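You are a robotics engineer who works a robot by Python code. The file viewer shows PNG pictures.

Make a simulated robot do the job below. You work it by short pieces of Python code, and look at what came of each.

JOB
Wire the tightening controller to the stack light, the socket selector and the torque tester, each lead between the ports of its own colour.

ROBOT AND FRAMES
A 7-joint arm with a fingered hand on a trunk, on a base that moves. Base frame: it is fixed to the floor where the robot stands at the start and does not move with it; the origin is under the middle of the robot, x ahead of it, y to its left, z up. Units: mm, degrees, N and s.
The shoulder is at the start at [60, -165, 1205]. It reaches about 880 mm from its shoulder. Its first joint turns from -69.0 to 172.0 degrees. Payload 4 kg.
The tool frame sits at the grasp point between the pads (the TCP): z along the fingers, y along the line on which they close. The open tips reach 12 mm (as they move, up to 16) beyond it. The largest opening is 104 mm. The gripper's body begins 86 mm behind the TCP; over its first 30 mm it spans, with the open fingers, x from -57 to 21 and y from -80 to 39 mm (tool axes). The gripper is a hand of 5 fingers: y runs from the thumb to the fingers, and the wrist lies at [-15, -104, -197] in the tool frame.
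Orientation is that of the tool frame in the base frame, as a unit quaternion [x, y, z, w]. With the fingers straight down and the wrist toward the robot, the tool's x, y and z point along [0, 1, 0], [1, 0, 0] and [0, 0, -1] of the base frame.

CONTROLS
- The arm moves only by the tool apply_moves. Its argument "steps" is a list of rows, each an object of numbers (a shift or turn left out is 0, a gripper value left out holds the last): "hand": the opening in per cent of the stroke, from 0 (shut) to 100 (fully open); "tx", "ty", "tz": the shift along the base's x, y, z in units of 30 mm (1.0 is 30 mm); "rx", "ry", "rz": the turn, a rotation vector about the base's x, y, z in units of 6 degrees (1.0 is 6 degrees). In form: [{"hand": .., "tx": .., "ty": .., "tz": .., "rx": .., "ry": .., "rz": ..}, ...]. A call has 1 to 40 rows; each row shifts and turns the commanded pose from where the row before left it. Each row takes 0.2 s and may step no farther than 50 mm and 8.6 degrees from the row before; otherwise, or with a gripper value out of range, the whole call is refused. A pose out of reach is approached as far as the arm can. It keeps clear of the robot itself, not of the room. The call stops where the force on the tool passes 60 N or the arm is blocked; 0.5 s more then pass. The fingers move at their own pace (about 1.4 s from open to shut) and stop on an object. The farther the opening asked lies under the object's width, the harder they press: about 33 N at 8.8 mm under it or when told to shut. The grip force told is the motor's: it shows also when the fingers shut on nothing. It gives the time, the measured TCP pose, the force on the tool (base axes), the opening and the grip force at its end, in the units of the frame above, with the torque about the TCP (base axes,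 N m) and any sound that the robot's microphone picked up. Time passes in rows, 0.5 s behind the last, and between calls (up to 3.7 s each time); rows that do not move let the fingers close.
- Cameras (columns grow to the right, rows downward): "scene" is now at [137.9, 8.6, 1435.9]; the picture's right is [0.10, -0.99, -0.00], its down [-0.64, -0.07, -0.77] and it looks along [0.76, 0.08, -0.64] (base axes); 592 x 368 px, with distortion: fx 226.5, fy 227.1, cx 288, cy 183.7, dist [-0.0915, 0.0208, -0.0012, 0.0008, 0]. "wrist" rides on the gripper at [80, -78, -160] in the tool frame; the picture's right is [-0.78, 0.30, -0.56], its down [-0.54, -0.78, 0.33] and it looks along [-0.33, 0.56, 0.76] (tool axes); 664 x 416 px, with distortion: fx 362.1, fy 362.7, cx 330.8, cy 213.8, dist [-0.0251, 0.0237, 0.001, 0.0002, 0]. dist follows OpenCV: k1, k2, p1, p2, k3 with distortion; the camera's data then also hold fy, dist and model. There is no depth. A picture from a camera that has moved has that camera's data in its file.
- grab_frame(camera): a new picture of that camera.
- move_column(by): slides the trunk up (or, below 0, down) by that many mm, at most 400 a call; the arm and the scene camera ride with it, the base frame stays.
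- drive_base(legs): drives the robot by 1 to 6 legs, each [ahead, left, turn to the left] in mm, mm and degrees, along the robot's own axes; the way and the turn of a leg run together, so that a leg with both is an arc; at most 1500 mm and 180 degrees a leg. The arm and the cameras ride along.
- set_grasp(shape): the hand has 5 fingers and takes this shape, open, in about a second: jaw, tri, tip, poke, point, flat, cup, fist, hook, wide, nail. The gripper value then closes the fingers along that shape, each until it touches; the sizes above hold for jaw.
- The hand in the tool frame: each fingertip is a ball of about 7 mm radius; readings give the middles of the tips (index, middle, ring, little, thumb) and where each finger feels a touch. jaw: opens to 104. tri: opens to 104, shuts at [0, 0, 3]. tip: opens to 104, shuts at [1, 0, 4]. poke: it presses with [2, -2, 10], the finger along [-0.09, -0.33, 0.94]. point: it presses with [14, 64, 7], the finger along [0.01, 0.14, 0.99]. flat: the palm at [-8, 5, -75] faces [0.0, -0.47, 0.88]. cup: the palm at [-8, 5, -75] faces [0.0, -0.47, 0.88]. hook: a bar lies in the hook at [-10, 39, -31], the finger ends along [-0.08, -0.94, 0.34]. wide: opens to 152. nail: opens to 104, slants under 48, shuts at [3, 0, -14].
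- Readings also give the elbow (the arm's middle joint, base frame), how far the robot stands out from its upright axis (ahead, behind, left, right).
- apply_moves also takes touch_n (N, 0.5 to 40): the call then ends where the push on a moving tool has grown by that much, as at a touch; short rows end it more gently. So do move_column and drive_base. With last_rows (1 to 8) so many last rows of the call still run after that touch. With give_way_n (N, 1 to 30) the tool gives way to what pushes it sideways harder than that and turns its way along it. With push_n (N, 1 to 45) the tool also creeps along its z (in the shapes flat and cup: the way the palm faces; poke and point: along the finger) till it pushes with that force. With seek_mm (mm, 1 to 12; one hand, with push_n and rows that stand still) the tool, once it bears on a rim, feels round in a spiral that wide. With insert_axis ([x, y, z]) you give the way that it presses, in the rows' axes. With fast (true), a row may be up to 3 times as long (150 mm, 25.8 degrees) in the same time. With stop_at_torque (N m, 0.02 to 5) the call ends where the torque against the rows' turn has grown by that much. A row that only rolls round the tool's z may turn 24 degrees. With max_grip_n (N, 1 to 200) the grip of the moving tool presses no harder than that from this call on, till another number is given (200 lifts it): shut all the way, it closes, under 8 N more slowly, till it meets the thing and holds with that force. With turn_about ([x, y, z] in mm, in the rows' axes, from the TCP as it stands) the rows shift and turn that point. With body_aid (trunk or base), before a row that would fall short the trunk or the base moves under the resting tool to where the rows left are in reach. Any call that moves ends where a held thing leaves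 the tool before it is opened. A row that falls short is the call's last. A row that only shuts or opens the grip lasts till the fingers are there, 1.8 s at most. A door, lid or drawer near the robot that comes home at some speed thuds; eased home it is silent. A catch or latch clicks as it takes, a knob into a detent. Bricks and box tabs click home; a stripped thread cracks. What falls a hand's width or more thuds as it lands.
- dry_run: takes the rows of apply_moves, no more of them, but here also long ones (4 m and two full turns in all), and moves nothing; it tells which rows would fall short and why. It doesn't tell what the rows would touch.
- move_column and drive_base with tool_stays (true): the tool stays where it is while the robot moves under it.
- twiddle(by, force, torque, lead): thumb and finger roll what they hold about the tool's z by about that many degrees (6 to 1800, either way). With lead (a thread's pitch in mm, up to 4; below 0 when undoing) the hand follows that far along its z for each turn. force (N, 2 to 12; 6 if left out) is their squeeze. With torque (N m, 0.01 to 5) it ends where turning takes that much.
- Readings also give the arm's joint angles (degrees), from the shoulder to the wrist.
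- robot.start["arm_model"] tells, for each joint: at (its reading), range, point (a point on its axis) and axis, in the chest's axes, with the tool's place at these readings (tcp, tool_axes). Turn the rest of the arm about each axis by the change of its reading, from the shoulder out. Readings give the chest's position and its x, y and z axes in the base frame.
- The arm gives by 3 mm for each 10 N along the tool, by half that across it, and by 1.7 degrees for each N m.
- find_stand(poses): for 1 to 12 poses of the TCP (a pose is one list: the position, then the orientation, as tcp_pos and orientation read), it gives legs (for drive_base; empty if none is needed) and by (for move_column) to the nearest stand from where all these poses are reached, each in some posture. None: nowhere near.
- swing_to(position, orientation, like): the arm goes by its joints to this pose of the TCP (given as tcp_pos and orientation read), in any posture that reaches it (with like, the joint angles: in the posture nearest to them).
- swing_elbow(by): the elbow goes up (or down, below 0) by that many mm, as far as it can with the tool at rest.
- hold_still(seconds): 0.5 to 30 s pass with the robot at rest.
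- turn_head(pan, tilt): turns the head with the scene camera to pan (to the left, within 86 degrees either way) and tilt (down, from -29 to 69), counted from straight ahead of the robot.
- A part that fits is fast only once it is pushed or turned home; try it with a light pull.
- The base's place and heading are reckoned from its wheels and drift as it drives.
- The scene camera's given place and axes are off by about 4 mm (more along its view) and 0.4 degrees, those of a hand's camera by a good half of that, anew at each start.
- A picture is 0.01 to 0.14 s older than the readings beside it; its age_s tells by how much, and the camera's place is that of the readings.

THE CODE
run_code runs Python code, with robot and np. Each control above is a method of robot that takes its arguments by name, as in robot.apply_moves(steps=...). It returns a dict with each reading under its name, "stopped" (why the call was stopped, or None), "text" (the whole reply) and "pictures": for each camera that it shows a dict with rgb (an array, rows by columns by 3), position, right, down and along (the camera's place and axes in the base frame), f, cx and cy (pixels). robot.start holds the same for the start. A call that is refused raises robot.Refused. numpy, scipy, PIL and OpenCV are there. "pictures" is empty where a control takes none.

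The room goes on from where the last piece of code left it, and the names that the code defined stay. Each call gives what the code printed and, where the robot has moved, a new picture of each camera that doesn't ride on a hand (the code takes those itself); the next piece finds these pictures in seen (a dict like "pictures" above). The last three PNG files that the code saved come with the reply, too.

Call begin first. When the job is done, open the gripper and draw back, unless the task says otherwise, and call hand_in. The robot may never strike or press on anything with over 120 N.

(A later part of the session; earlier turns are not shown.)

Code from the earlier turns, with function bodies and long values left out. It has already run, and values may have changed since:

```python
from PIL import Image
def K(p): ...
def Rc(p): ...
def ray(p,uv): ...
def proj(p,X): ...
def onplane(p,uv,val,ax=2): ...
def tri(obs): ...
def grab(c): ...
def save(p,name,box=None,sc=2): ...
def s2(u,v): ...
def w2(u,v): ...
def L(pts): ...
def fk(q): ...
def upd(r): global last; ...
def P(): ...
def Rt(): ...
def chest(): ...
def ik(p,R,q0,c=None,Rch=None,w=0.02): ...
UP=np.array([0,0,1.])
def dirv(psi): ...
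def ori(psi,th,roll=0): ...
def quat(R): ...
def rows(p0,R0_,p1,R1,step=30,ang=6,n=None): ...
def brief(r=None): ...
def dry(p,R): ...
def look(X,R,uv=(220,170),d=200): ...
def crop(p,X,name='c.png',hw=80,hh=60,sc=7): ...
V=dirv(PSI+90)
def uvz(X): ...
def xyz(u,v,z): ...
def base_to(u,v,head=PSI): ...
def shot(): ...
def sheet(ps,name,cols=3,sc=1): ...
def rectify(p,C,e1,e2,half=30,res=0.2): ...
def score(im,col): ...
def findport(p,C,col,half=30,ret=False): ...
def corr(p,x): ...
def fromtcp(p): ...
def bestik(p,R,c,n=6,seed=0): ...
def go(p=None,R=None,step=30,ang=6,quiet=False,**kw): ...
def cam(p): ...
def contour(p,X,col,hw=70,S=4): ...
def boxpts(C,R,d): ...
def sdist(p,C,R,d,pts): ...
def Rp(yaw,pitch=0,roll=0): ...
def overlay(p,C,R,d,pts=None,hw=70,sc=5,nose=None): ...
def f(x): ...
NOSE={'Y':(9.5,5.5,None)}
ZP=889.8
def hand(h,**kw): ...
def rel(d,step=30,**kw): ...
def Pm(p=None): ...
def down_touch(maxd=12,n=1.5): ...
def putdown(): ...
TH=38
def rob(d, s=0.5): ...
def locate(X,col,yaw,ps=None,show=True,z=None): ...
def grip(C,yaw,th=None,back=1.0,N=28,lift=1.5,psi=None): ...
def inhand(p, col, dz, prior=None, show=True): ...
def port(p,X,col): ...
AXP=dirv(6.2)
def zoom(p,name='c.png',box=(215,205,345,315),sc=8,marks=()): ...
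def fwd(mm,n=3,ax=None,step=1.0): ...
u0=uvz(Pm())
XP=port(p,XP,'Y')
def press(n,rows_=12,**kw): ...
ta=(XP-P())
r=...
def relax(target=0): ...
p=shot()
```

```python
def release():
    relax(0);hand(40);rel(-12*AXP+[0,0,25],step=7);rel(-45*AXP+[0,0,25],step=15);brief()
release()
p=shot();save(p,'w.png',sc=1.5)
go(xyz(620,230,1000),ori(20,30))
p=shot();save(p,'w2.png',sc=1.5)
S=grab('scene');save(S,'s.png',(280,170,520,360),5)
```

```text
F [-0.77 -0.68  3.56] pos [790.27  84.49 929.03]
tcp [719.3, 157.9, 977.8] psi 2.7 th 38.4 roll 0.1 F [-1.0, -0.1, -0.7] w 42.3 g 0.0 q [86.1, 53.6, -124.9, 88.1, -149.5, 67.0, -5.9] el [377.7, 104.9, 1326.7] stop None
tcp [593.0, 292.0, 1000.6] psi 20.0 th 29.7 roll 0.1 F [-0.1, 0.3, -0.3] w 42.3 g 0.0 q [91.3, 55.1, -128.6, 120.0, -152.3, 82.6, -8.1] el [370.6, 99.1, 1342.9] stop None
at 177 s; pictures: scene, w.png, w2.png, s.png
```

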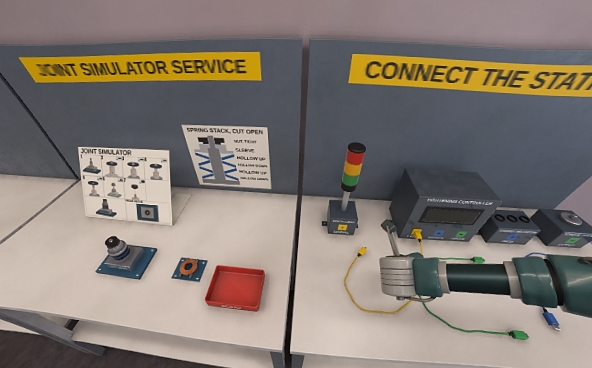

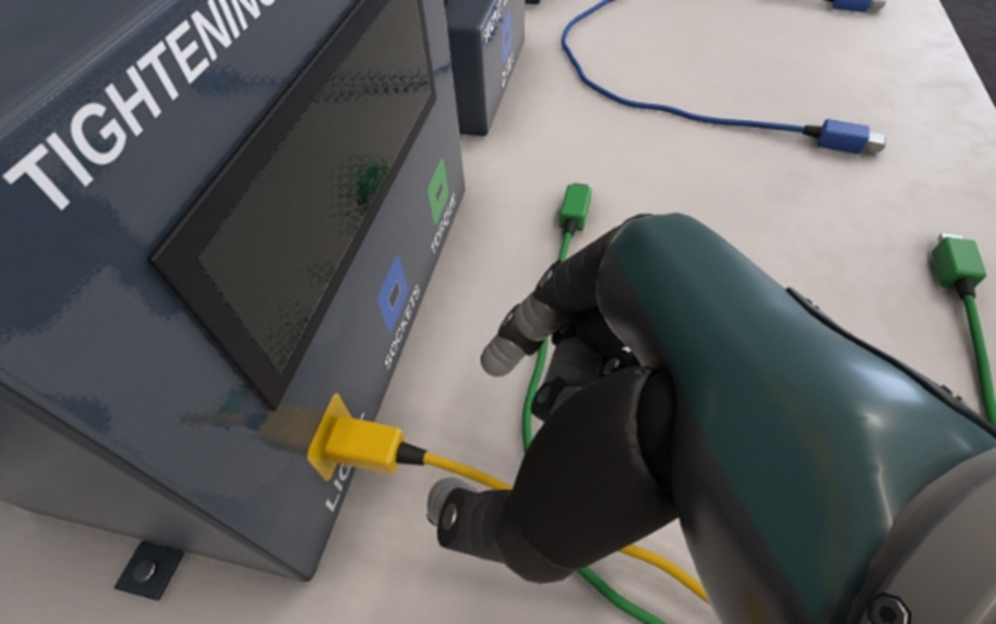

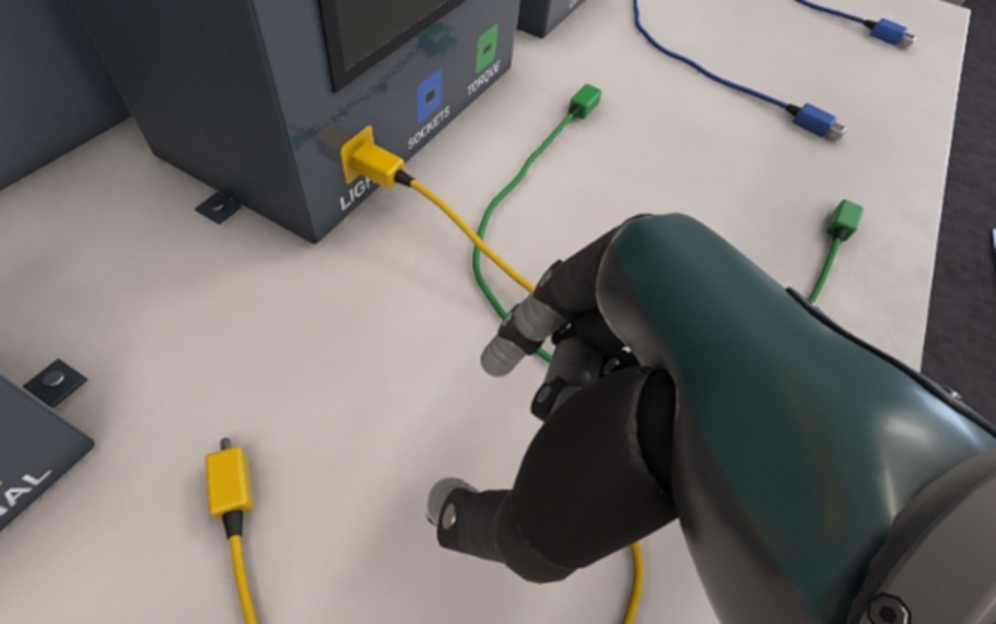

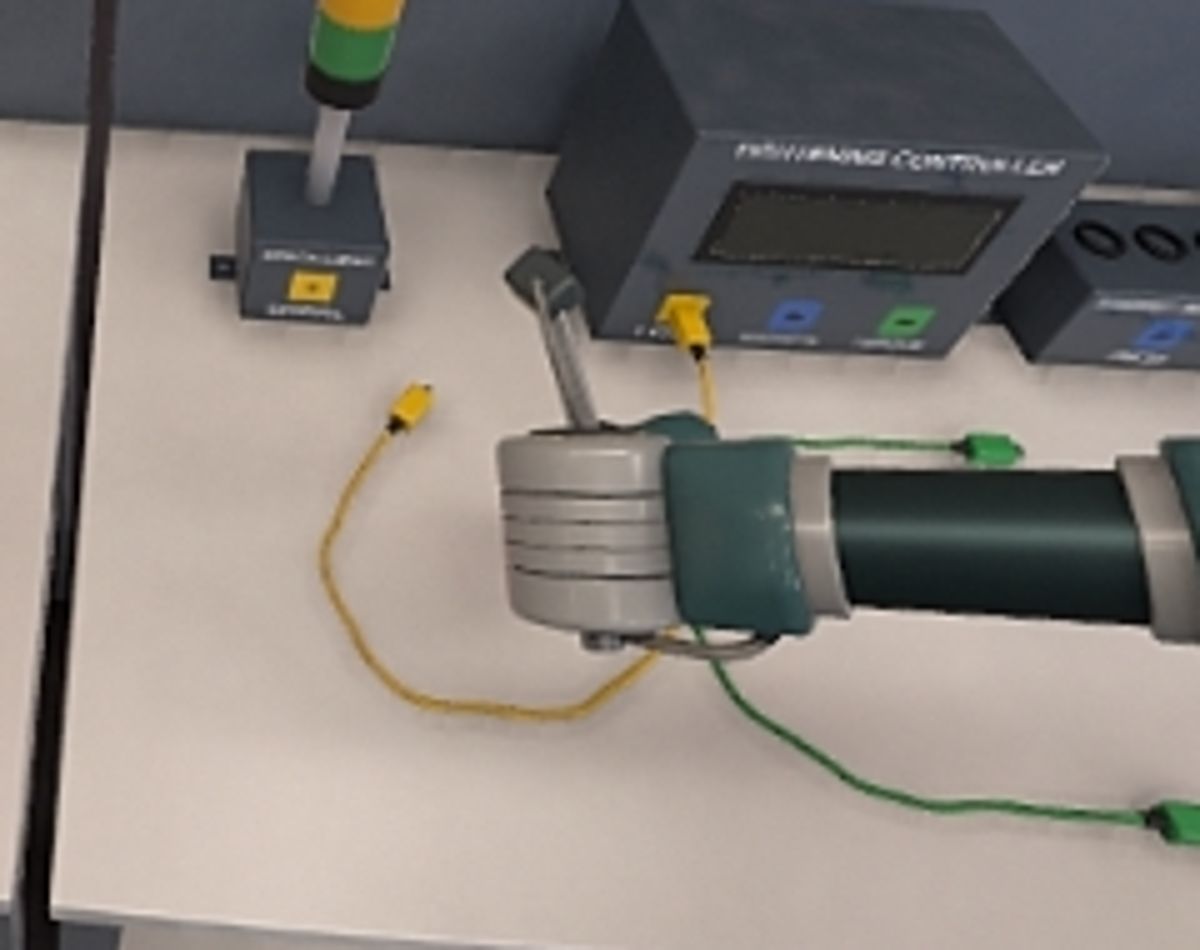

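```python
X=onplane(cam(p),(229/1.5,482/1.5),ZP);Y1,yaw1=locate(X,'Y',-30,ps=[p])
def survey(X,col,poses):
    X=np.array(X,float);ob=[];vs=[]
    for a,o in poses:
        go(xyz(*a),ori(*o),quiet=True);v=cam(shot());vs.append(v)
        d=findport(v,X,col,half=40);d=findport(v,d['X'],col,half=26);ob.append((v,d['uv']))
    X,res=tri(ob);print('port',uvz(X),res)
    ims=[rectify(v,onplane(v,uv,X[2]),-V,-UP,half=70,res=0.3)[0] for v,uv in ob]
    sheet(ims,'r.png',len(ims));return X,vs
XL,vsL=survey(xyz(808,358,925),'Y',[((690,270,990),(60,25)),((690,265,960),(90,10)),((700,330,960),(20,40)),((720,370,950),(0,40))])
sheet([v['rgb'] for v in vsL],'sheet.png',2,1)
```

```text
plug [695.34 358.92 889.8 ] [728.55 285.54 889.8 ] yaw -32.6 med res 0.21
port [800.99 357.05 926.29] [1.4, 0.7, 0.7, 0.1]
at 187 s; pictures: scene, fit.png, r.png, sheet.png
```

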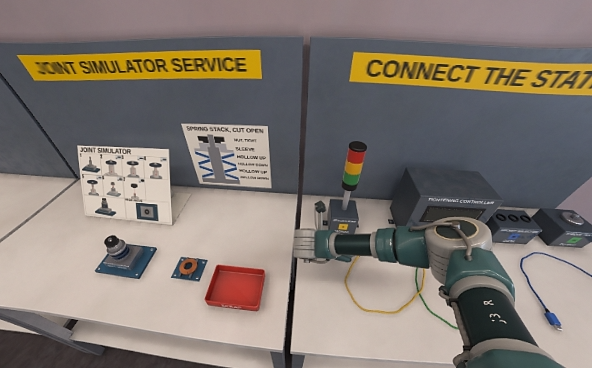

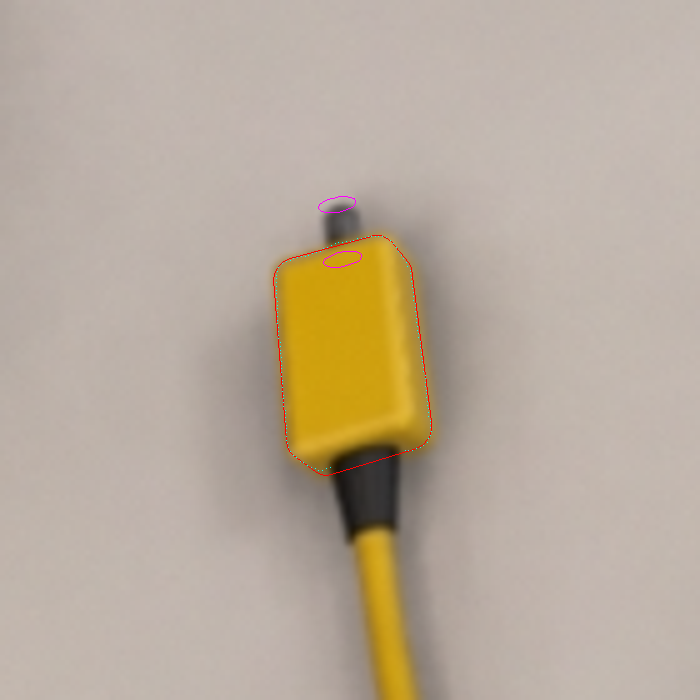

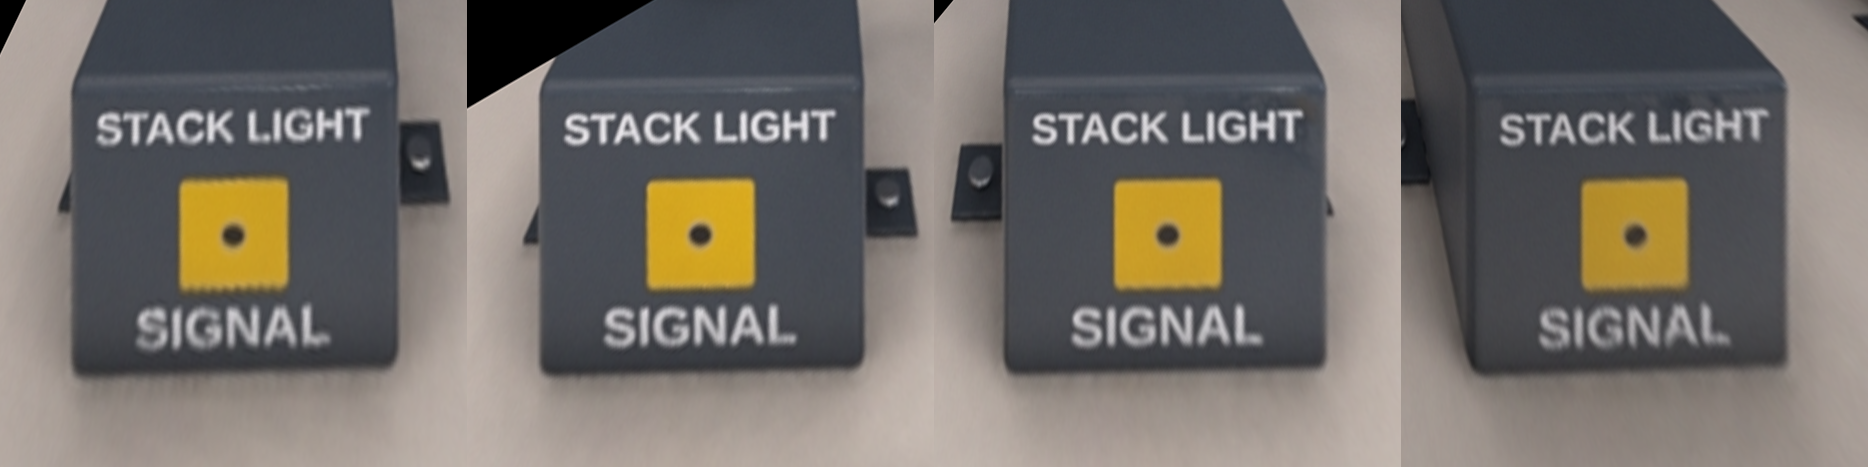

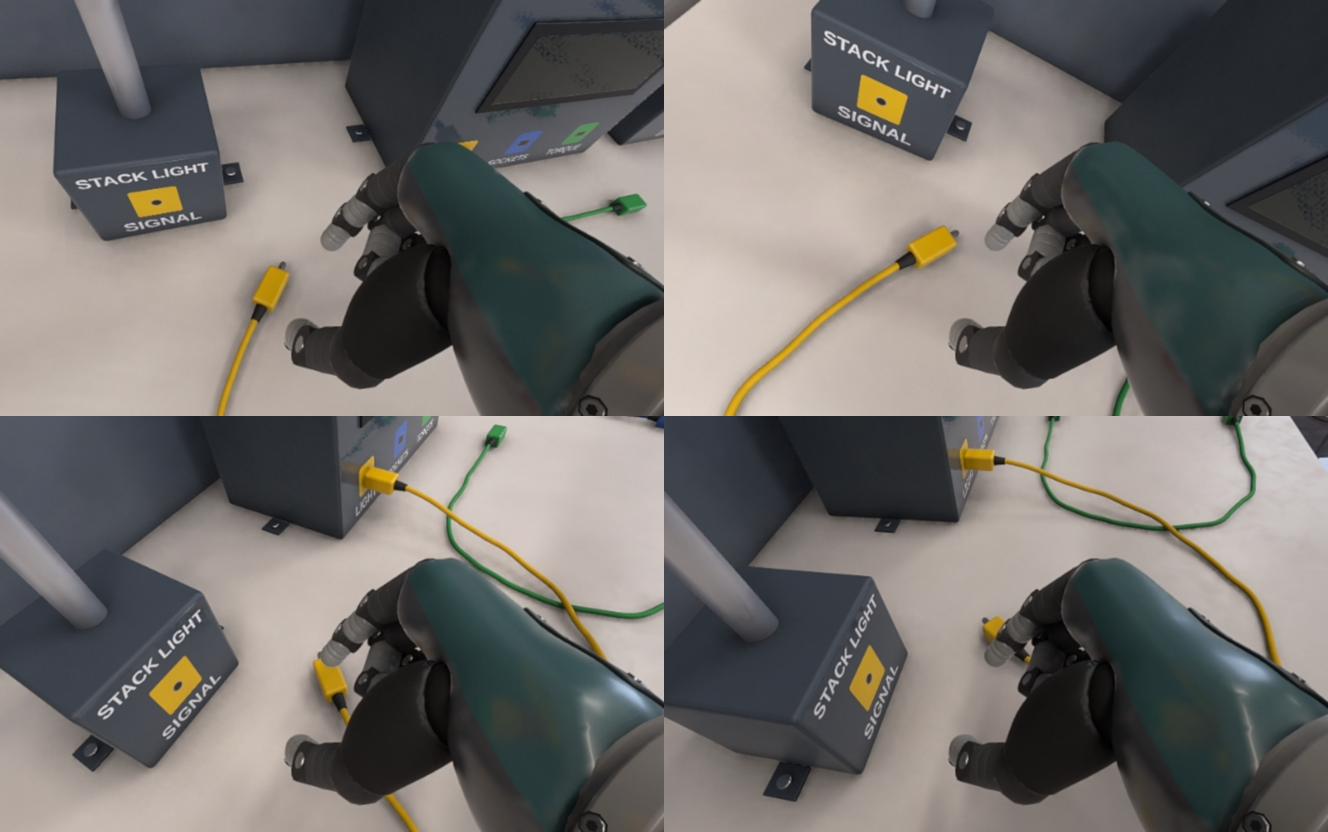

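```python
print(dry(Y1+[0,0,3],ori(yaw1,TH)))
r=upd(robot.move_column(by=-50,tool_stays=True));brief()
def hover(C,yaw,col):
    go(C-27*dirv(yaw)+[0,0,55],ori(yaw,TH),quiet=True);go(C-27*dirv(yaw)+[0,0,27],ori(yaw,TH),step=15)
    p=shot();save(p,'w.png',sc=1.5);return locate(C,col,yaw,ps=[p])
print(dry(Y1+[0,0,3],ori(yaw1,TH)))
Y1,yaw1=hover(Y1,yaw1,'Y')
```

```text
every row is in reach
fingertips at the last pose, as now bent (base frame): [[682.0, 335.0, 888.0], [667.0, 383.0, 922.0], [653.0, 395.0, 920.0], [643.0, 403.0, 917.0], [712.0, 384.0, 889.0]]
tcp [676.8, 441.2, 954.0] psi 0.0 th 39.9 roll -0.3 F [-0.6, 0.1, 1.2] w 42.3 g 0.0 q [79.6, 22.3, -111.3, 91.0, -140.3, 101.3, 7.7] el [461.4, 271.2, 1233.1] stop None
every row is in reach
fingertips at the last pose, as now bent (base frame): [[683.0, 335.0, 888.0], [667.0, 382.0, 923.0], [654.0, 395.0, 920.0], [643.0, 403.0, 918.0], [713.0, 383.0, 889.0]]
tcp [672.7, 374.8, 916.9] psi -32.4 th 38.1 roll -0.2 F [0.0, 0.3, 0.0] w 42.3 g 0.1 q [78.6, 16.8, -114.8, 70.1, -118.8, 104.0, 21.8] el [466.3, 302.4, 1224.3] stop None
plug [695.42 360.15 889.8 ] [728.76 286.76 889.8 ] yaw -33.6 med res 0.18
at 190 s; pictures: scene, w.png, fit.png
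```

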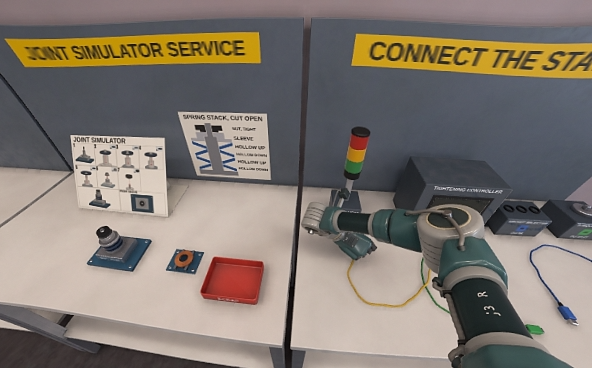

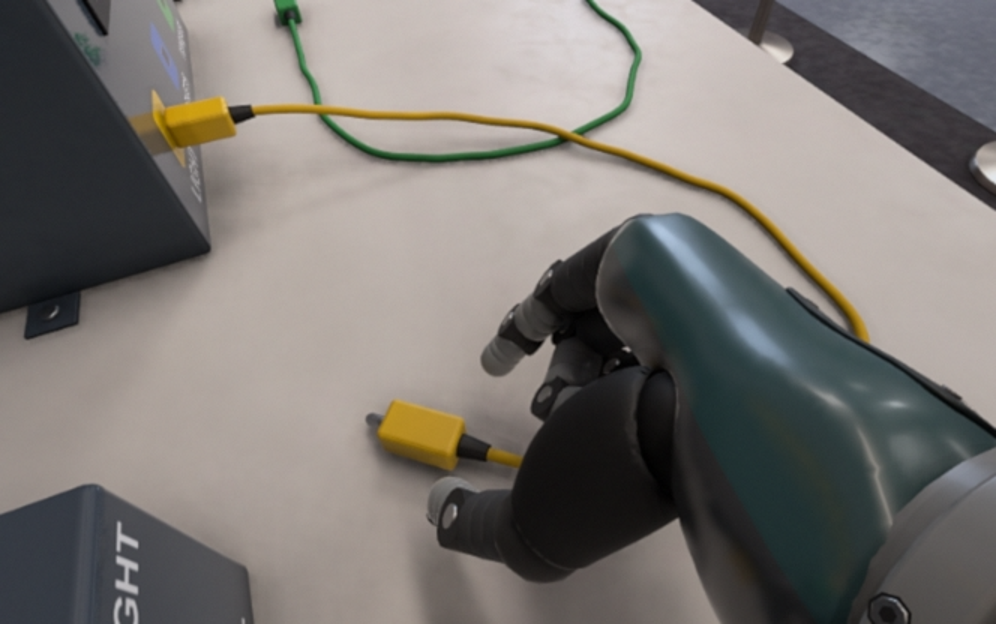

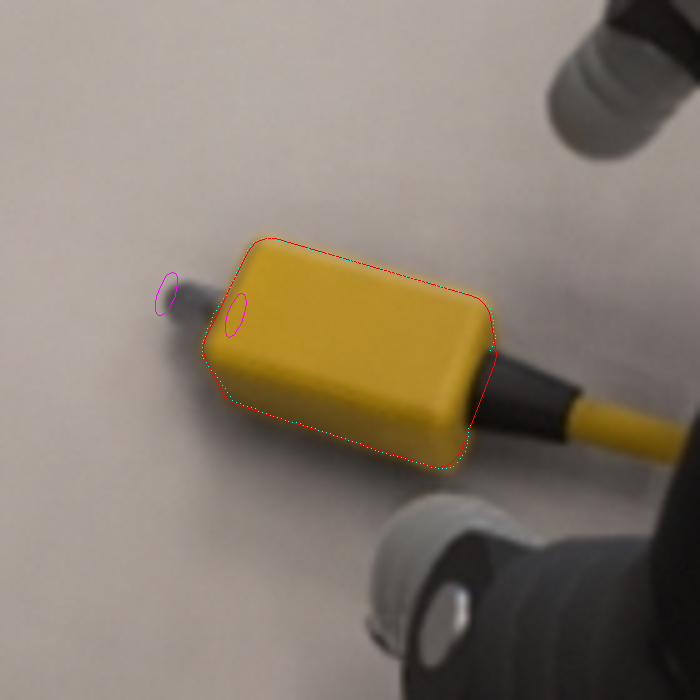

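```python
NOSE['Y']=(8.7,5.5,None)
G0,G1=grip(Y1,yaw1,back=2,N=32)
DZ=ZP-(Pm(G1)[2]+Pm(G0)[2])/2;print(DZ)
rel([0,0,34],step=5)
AXP=dirv(6.6)
go(xyz(730,340,929),ori(-5,TH),step=10,ang=4,quiet=True)
go(xyz(755,357,929),ori(4.5,TH),step=10,ang=3)
p=shot();C,e,N,im=inhand(p,'Y',DZ);XP=port(p,XL,'Y');Image.fromarray(im).save('fit.png');save(p,'w.png',sc=1.5)
```

```text
tcp [693.2, 364.5, 893.9] psi -33.4 th 37.9 roll -0.1 F [-0.7, -0.5, 1.1] w 40.1 g 0.1 q [75.8, 14.3, -115.3, 60.5, -119.5, 99.9, 18.0] el [464.0, 312.6, 1205.0] stop stopped in row 8: the force on the tool changed by as much as was asked; the commanded pose now lies on the row's line, as far along as the tool got
   > touch: [-, -, -, -, [-5.3, -30.1, 12.2]]
   > stopped in row 8: the force on the tool changed by as much as was asked; the commanded pose now lies on the row's line, as far along as the tool got
tcp [693.0, 364.2, 892.9] psi -33.5 th 37.8 roll -0.2 F [0.33, 0.16, 0.04] w 9.4 g 31.7 q [76.0, 14.4, -115.3, 60.7, -119.4, 100.1, 18.0] el [463.5, 313.0, 1205.3] stop None
   > touch: [[1.2, 8.4, 4.1], -, -, -, [-0.1, -8.0, 3.0]]
[[1.2, 12.5, 3.6], [-8.6, -2.9, -56.0], [-24.9, -6.7, -64.6], [-36.6, -5.8, -69.0], [0.2, -13.6, 2.4]]
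-3.534991596118971
tcp [714.5, 433.3, 932.0] psi 4.6 th 38.3 roll 0.1 F [1.1, -0.1, -0.1] w 9.4 g 32.0 q [84.9, 19.8, -122.4, 83.9, -135.4, 86.9, 6.0] el [468.0, 279.9, 1260.1] stop None
   > touch: [[0.9, 9.3, 3.7], -, -, -, [-0.3, -8.9, 2.9]]
plug [759.45 357.01 926.56] yaw,pitch,roll [8.8  1.01 1.16] grow -0.10 in tool [ 1.95 -0.87  6.09] nose [783.82 358.24 926.98]
port [801.63 357.13 925.2 ] size 32.0 32.4 hole off [0.28 0.77]
at 203 s; pictures: scene, c.png, fit.png, w.png
```

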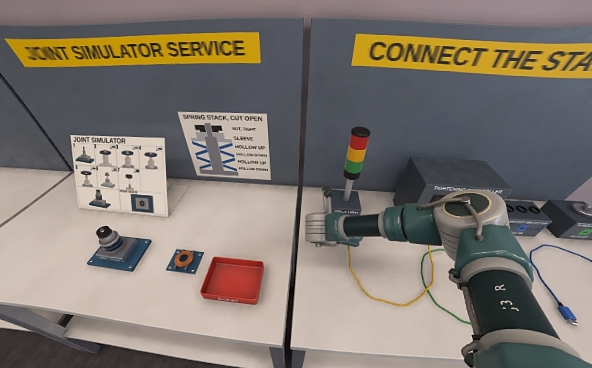

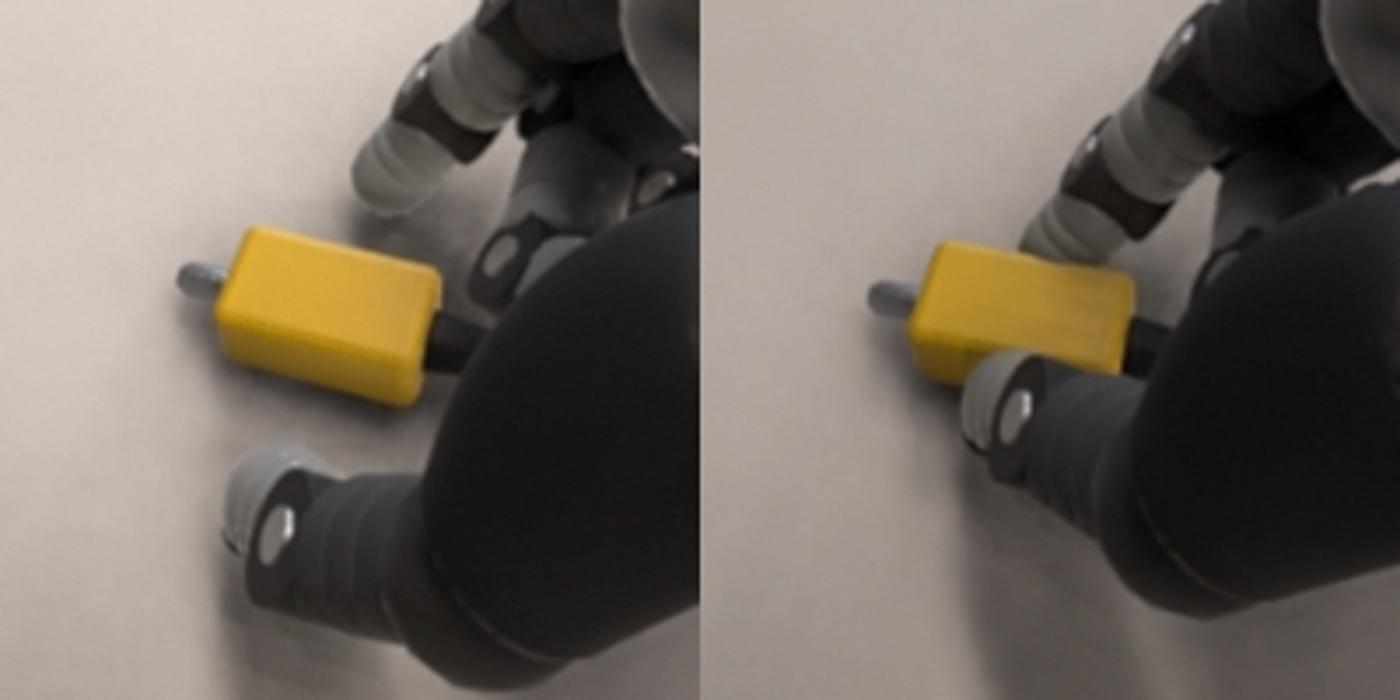

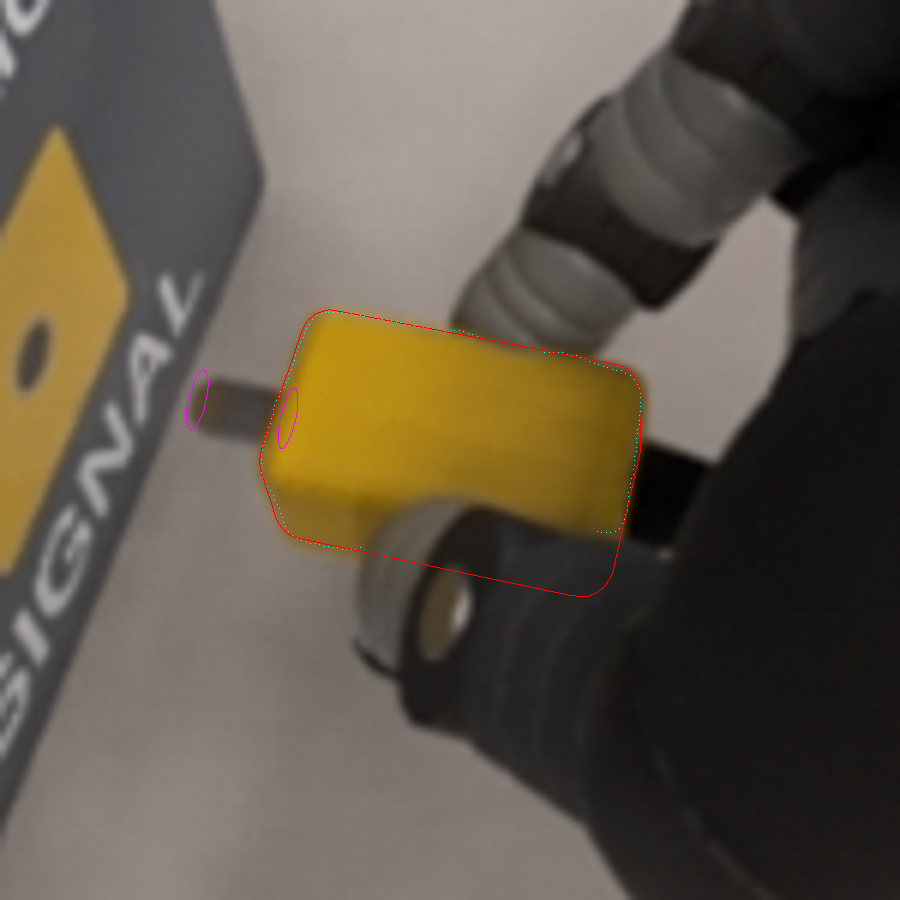

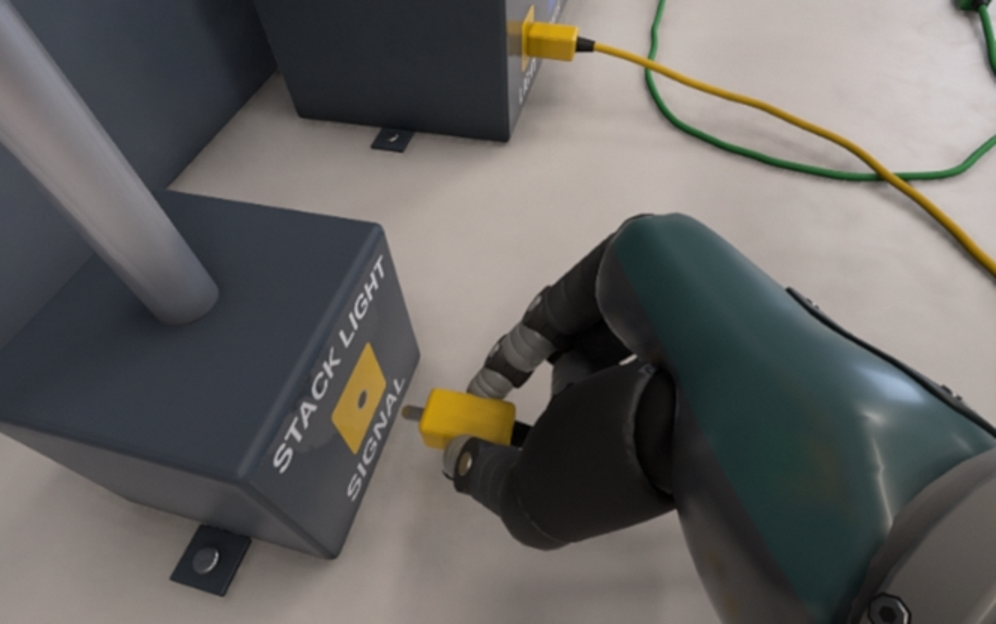

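```python
def turn(rv,about):
    rv=np.array(rv,float);n=int(max(1,np.ceil(np.linalg.norm(rv)/1.5)))
    return upd(robot.apply_moves(steps=[dict(rx=rv[0]/n/6,ry=rv[1]/n/6,rz=rv[2]/n/6)]*n,turn_about=[float(a) for a in about]))
turn([0,0,6.6-e[0]],N-Pm(p))
rel(XP-7*AXP+[0,0,0.7]-N,step=4);brief()
p=shot();C,e,N,im=inhand(p,'Y',DZ);XP=port(p,XP,'Y');Image.fromarray(im).save('fit.png')
zz=zoom(p,marks=[XP,XP-8*AXP,XP-16*AXP])
```

```text
tcp [725.6, 433.9, 930.8] psi 2.4 th 38.4 roll -0.4 F [0.3, 0.0, -1.0] w 9.4 g 31.5 q [84.1, 17.9, -121.7, 79.4, -134.0, 87.2, 5.0] el [465.7, 294.9, 1254.4] stop None
   > touch: [[0.9, 9.0, 4.2], -, -, -, [-0.1, -9.0, 3.2]]
plug [770.94 357.2  925.95] yaw,pitch,roll [6.41 0.92 1.14] grow -0.07 in tool [ 1.27 -0.72  5.55] nose [795.34 357.41 926.34]
port [802.53 356.81 925.2 ] size 32.0 33.0 hole off [0.11 0.16]
at 205 s; pictures: scene, fit.png, c.png
```

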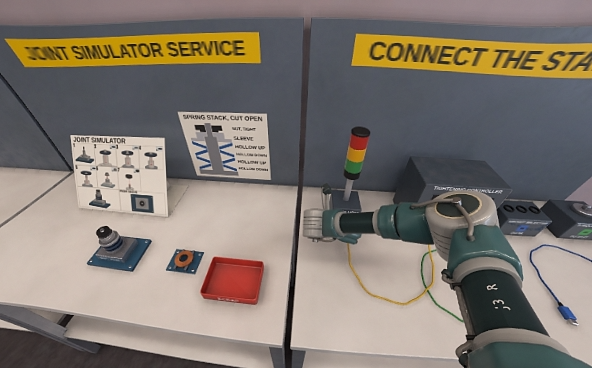

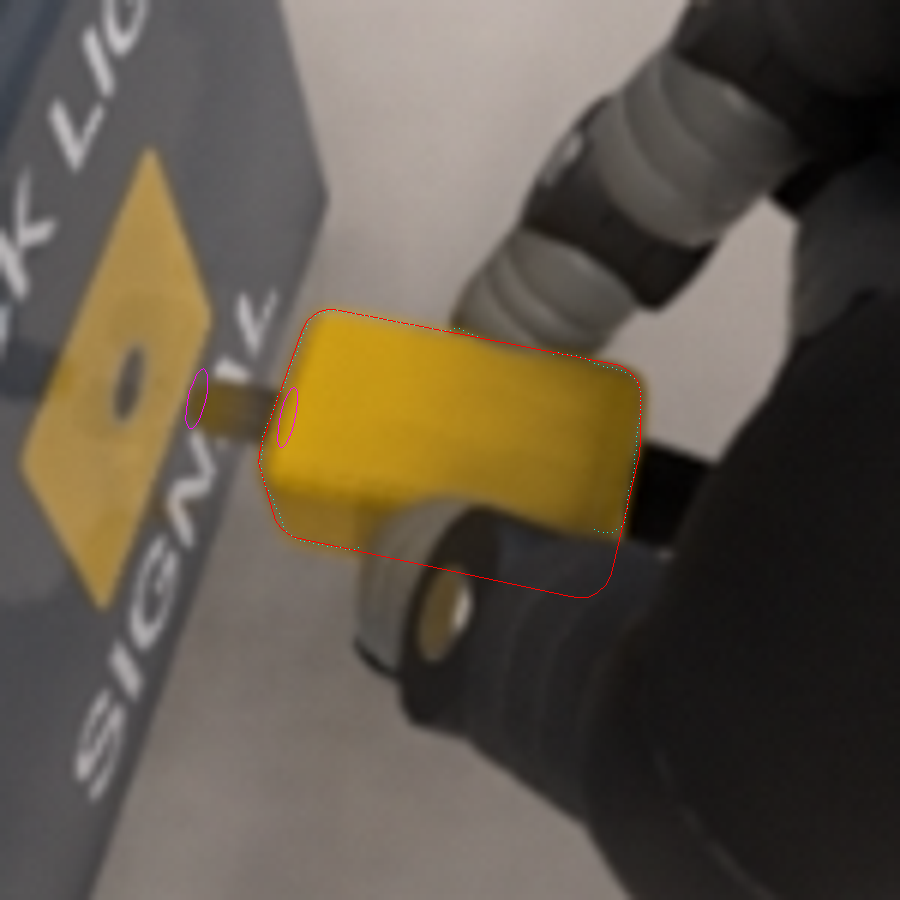

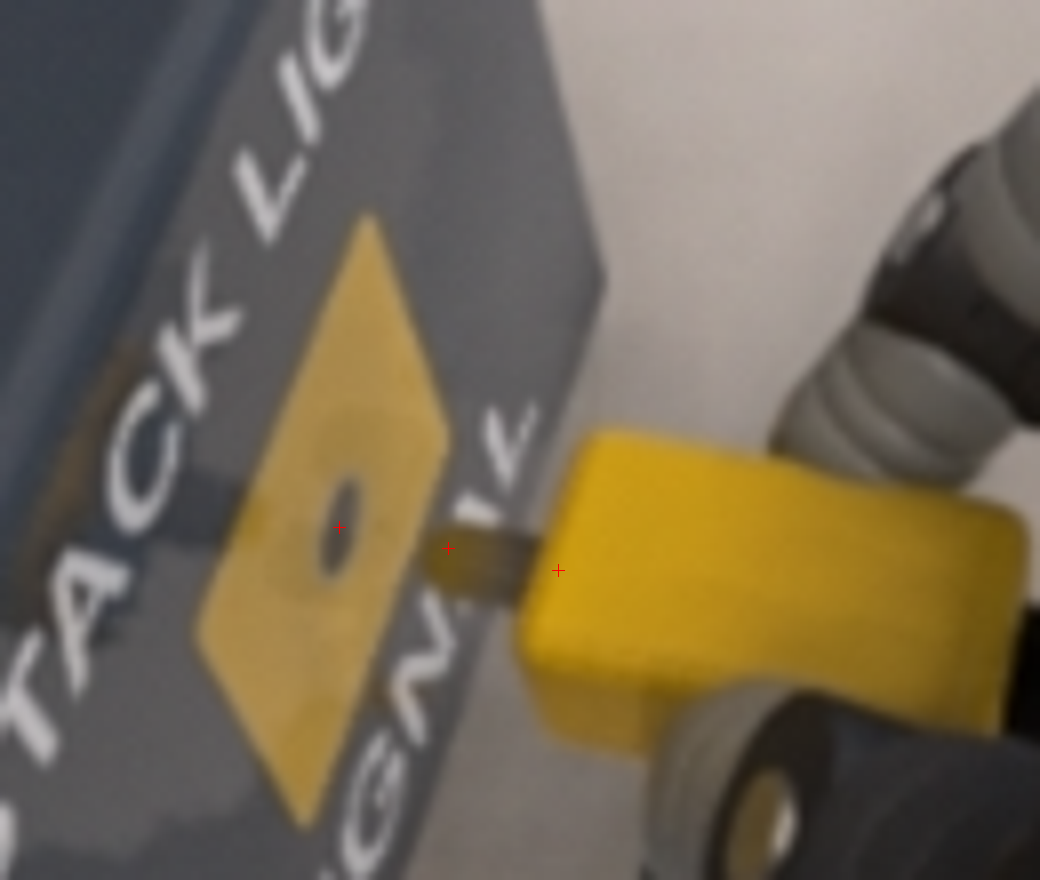

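```python
rel(-0.8*V);u0=uvz(Pm());print(u0)
fwd(16,3)
p=shot();print(uvz(Pm(p))-u0);zz=zoom(p,marks=[XP,XP-8*AXP,XP-16*AXP])
```

```text
[766.05 355.48 927.39]
tcp [732.9, 433.6, 929.4] psi 2.5 th 38.4 roll -0.4 F [-0.3, -0.6, 0.1] w 9.4 g 31.8 q [83.9, 17.4, -121.5, 77.5, -133.8, 86.3, 3.9] el [469.8, 296.7, 1253.5] stop stopped in row 11: the force on the tool changed by as much as was asked; the commanded pose now lies on the row's line, as far along as the tool got
   > touch: [[0.9, 9.9, 3.1], -, -, -, [-0.5, -9.3, 3.0]]
   > stopped in row 11: the force on the tool changed by as much as was asked; the commanded pose now lies on the row's line, as far along as the tool got
uvz [773.59 355.97 929.4 ] F uvz [-0.36 -0.57  0.1 ]
[7.72 0.26 1.5 ]
at 208 s; pictures: scene, c.png
```

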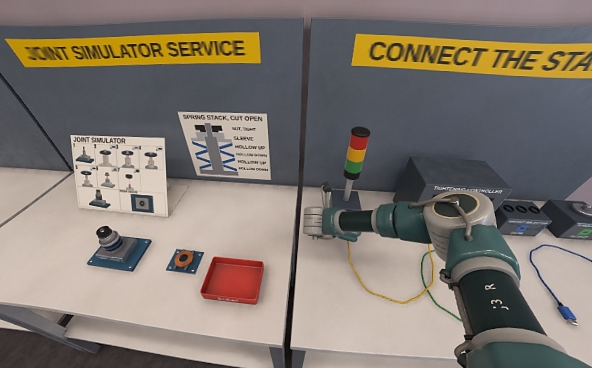

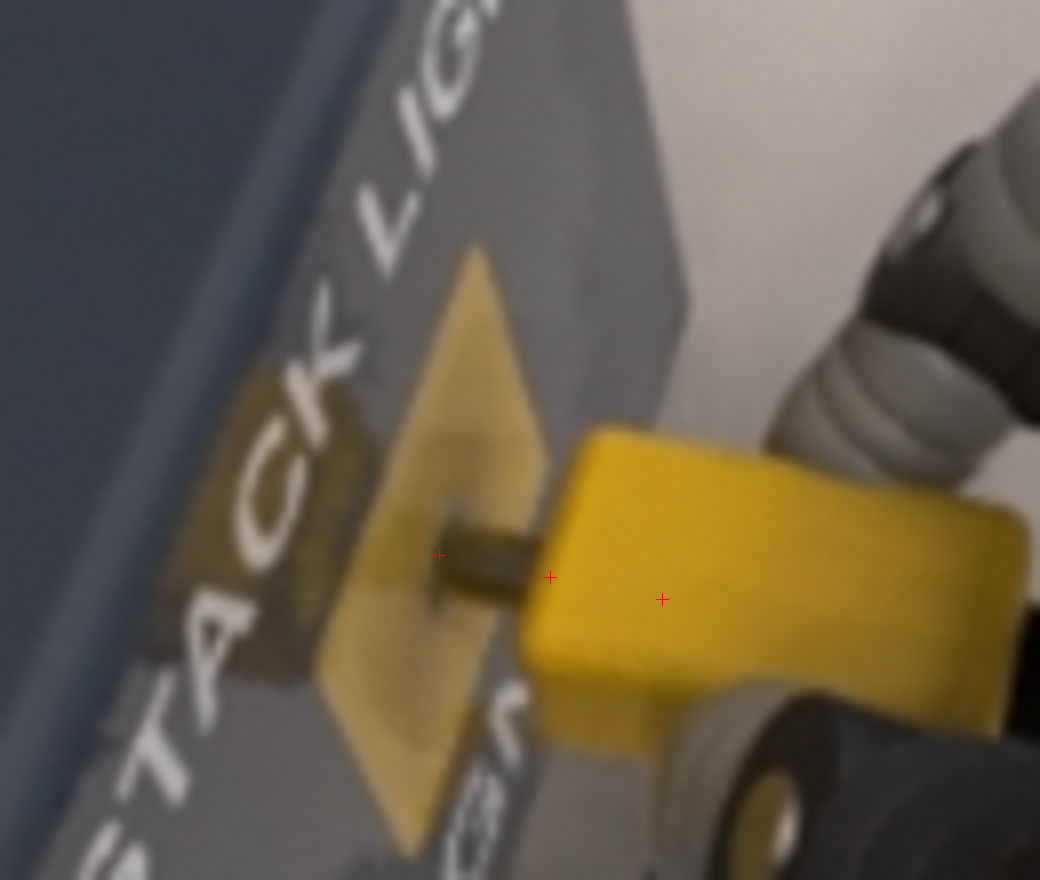

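```python
press(8,6);print(uvz(Pm())-u0)
press(16,14)
p=shot();print(uvz(Pm(p))-u0);zz=zoom(p,marks=[XP,XP-8*AXP,XP-16*AXP])
```

```text
tcp [735.4, 434.2, 929.5] psi 2.5 th 38.3 roll -0.4 F [-4.87, -1.05, 0.94] w 9.4 g 31.6 q [83.7, 16.9, -121.4, 76.2, -133.5, 85.9, 3.1] el [466.1, 299.2, 1252.2] stop None
   > touch: [[0.9, 8.8, 4.0], -, -, -, [0.7, -9.3, 3.7]]
uvz [776.14 356.31 929.5 ] F uvz [-4.95 -0.54  0.94] T [0.02, -0.04, -0.02]
[10.3   0.69  1.8 ]
tcp [741.6, 435.0, 929.2] psi 2.4 th 38.1 roll -0.4 F [-12.18, -1.89, 2.17] w 10.5 g 32.0 q [83.5, 16.2, -121.1, 73.7, -133.0, 84.9, 1.5] el [469.0, 304.6, 1251.9] stop None
   > touch: [[-0.7, 8.7, 4.6], -, -, -, [-0.7, -9.4, 2.2]]
   > heard: snap
uvz [782.39 356.46 929.2 ] F uvz [-12.31  -0.63   2.17] T [0.0, 0.04, -0.04]
[17.11  1.41  1.75]
at 213 s; pictures: scene, c.png
```

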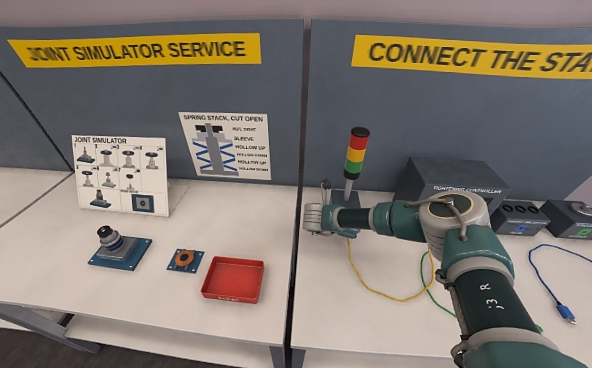

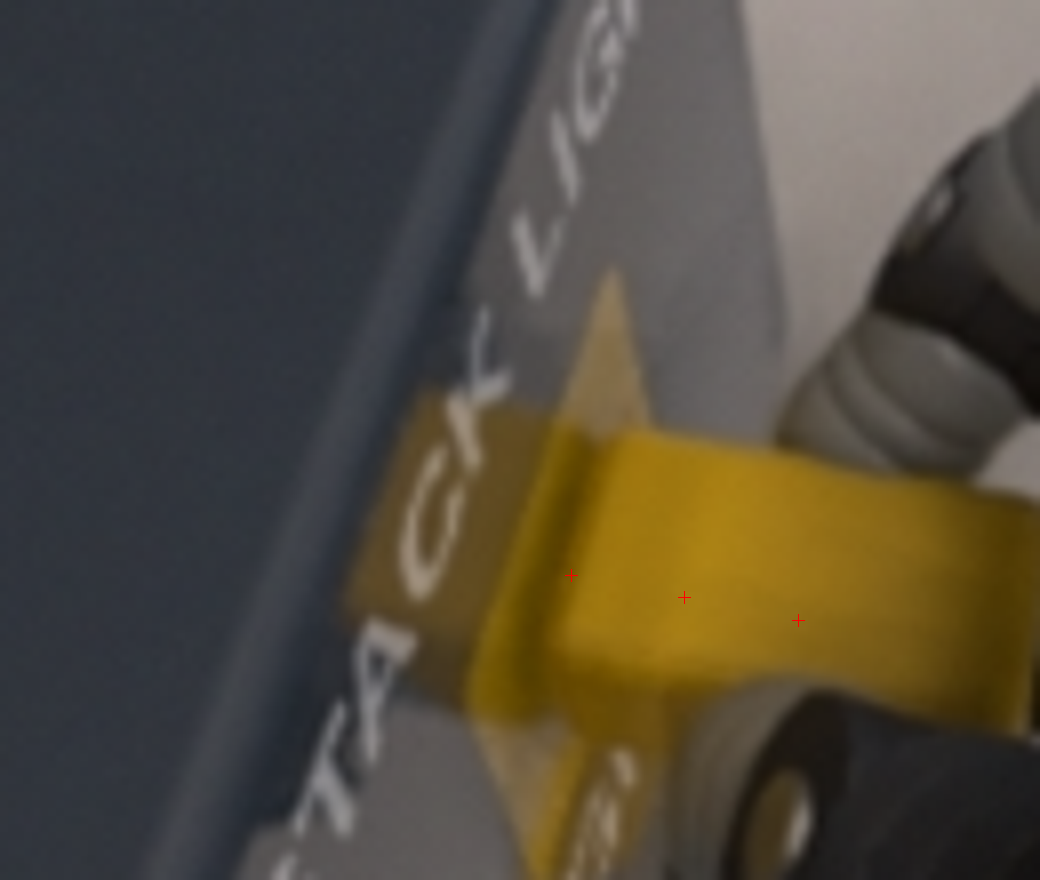

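```python
press(16,5);print(uvz(Pm())-u0)
relax(3);release()
p=shot();save(p,'w.png',sc=1.5)
go(xyz(600,250,1030),ori(40,25));go(xyz(560,200,1030),ori(90,0))
base_to(105,100);brief()
```

```text
tcp [741.6, 435.1, 929.2] psi 2.4 th 37.9 roll -0.3 F [-15.53, -1.19, 3.34] w 10.5 g 32.0 q [83.4, 16.1, -121.1, 73.6, -133.1, 84.9, 1.4] el [469.0, 304.6, 1251.9] stop None
   > touch: [[0.5, 8.9, 4.1], -, -, -, [-1.5, -8.9, 2.1]]
uvz [782.4  356.56 929.2 ] F uvz [-15.57   0.41   3.34] T [-0.04, 0.02, -0.01]
[16.85  1.53  1.71]
F [2.37 0.49 1.76] pos [780.3  358.31 928.63]
F [ 0.86 -0.37  0.77] pos [781.09 358.34 929.25]
tcp [684.4, 428.3, 980.0] psi 2.5 th 38.3 roll -0.1 F [0.1, 0.0, 0.3] w 41.3 g 0.0 q [90.0, 23.3, -120.2, 94.6, -132.0, 94.9, 8.1] el [465.3, 261.7, 1288.2] stop None
tcp [567.5, 310.4, 1027.8] psi 40.2 th 24.9 roll 0.2 F [0.8, -0.2, -0.2] w 41.3 g 0.0 q [106.3, 67.1, -128.1, 132.3, -146.4, 75.9, -36.3] el [313.9, 56.3, 1322.4] stop None
tcp [538.5, 257.9, 1030.5] psi 90.0 th -0.1 roll -0.2 F [0.6, -0.1, -0.2] w 41.3 g 0.1 q [111.4, 85.0, -125.1, 129.5, -131.5, 57.6, -116.0] el [218.3, 15.2, 1296.4] stop None
base [91.7, 117.6, 6.6] [103.3  107.55   0.  ] None
tcp [575.0, -123.3, 1029.3] psi 90.5 th 0.2 roll -0.2 F [0.2, -0.6, 0.6] w 41.3 g 0.1 q [111.3, 84.9, -125.1, 129.6, -131.5, 57.6, -115.6] el [257.7, -367.8, 1296.7] stop None
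at 236 s; pictures: scene, w.png
```

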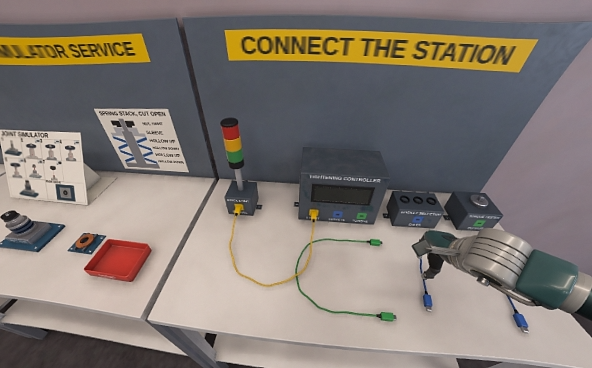

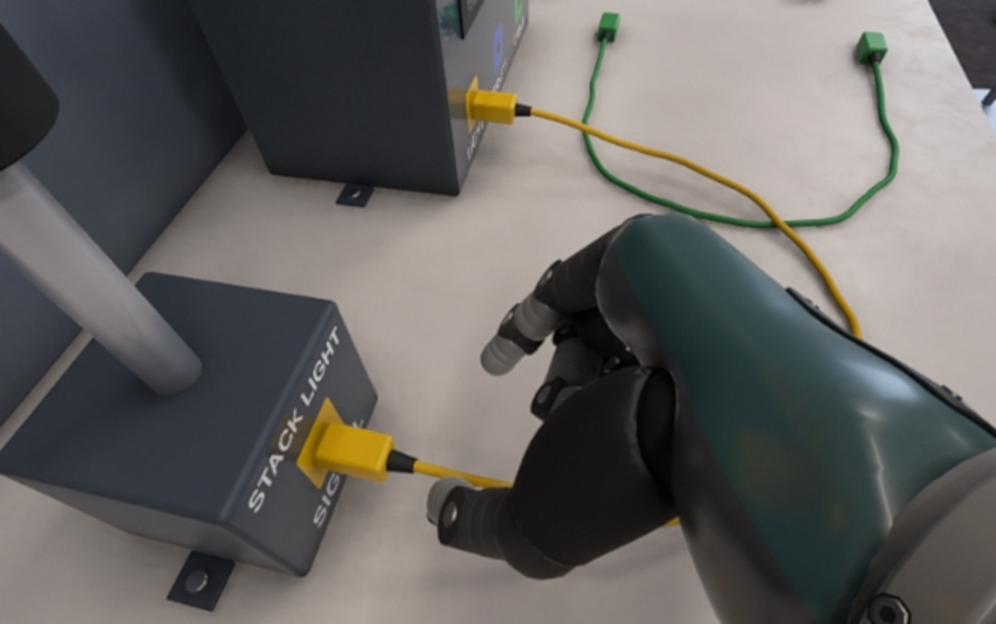

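```python
rg=np.random.default_rng(0)
for dz in (100,):
  for dx,dy in [(430,-350),(430,-150),(430,50),(430,200),(350,100)]:
    sols=[]
    for q0 in [[100,60,-110,100,-60,60,-160],[100,60,-110,100,60,-60,0],[90,60,-90,80,-20,70,-170],[110,30,-120,90,0,90,170],[100,70,-120,80,120,-70,0],[90,40,-60,90,-90,60,-170]]:
        q,e,pts=ik([dx,dy,892],ori(180,TH),q0,c=np.array([0,0,1205.+dz]),Rch=np.eye(3),w=0.01)
        if e<3: print(dz,dx,dy,q.round(),'el',pts[3].round(),'wr',pts[5].round())
    print()
```

```text
100 430 -350 [  59.   44.  -80.   36.  119. -105.  -89.] el [ 281. -387. 1174.] wr [ 563. -454. 1038.]
100 430 -350 [  74.   41. -129.   36.  -24.   97.   81.] el [ 312. -376. 1221.] wr [ 563. -454. 1038.]
100 430 -350 [  67.   44. -104.   36.  137. -100.  -93.] el [ 294. -386. 1199.] wr [ 563. -454. 1038.]

100 430 -150 [ 59.  40. -84.  65. 124. -85. -63.] el [ 293. -369. 1166.] wr [ 563. -254. 1038.]
100 430 -150 [  80.   36. -125.   65.  -27.   73.  104.] el [ 336. -352. 1243.] wr [ 563. -254. 1038.]
100 430 -150 [  69.   40. -103.   65.  136.  -79.  -68.] el [ 312. -367. 1202.] wr [ 563. -254. 1038.]

100 430 50 [ 58.  20. -82.  64. 117. -75. -46.] el [ 336. -260. 1133.] wr [ 563.  -54. 1038.]
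100 430 50 [  78.   16. -122.   64.  -24.   61.  118.] el [ 381. -240. 1226.] wr [ 563.  -55. 1038.]
100 430 50 [  67.   19. -100.   64.  133.  -68.  -52.] el [ 358. -260. 1175.] wr [ 563.  -54. 1038.]

100 430 200 [ 57.  -4. -78.  44. 110. -74. -43.] el [ 345. -122. 1127.] wr [ 563.   96. 1038.]
100 430 200 [  74.   -7. -122.   44.  -19.   62.  123.] el [ 378. -107. 1204.] wr [ 563.   95. 1038.]
100 430 200 [ 65.  -4. -99.  44. 133. -67. -48.] el [ 365. -123. 1162.] wr [ 563.   96. 1038.]

100 350 100 [ 56.  21. -87.  81. 113. -63. -34.] el [ 327. -271. 1125.] wr [ 483.   -4. 1038.]
100 350 100 [  78.   16. -122.   81.  -30.   45.  127.] el [ 381. -241. 1228.] wr [ 483.   -5. 1038.]
100 350 100 [  66.   21. -102.   81.  126.  -55.  -40.] el [ 353. -267. 1168.] wr [ 483.   -4. 1038.]
at 236 s; pictures: none, as the robot has not moved
```

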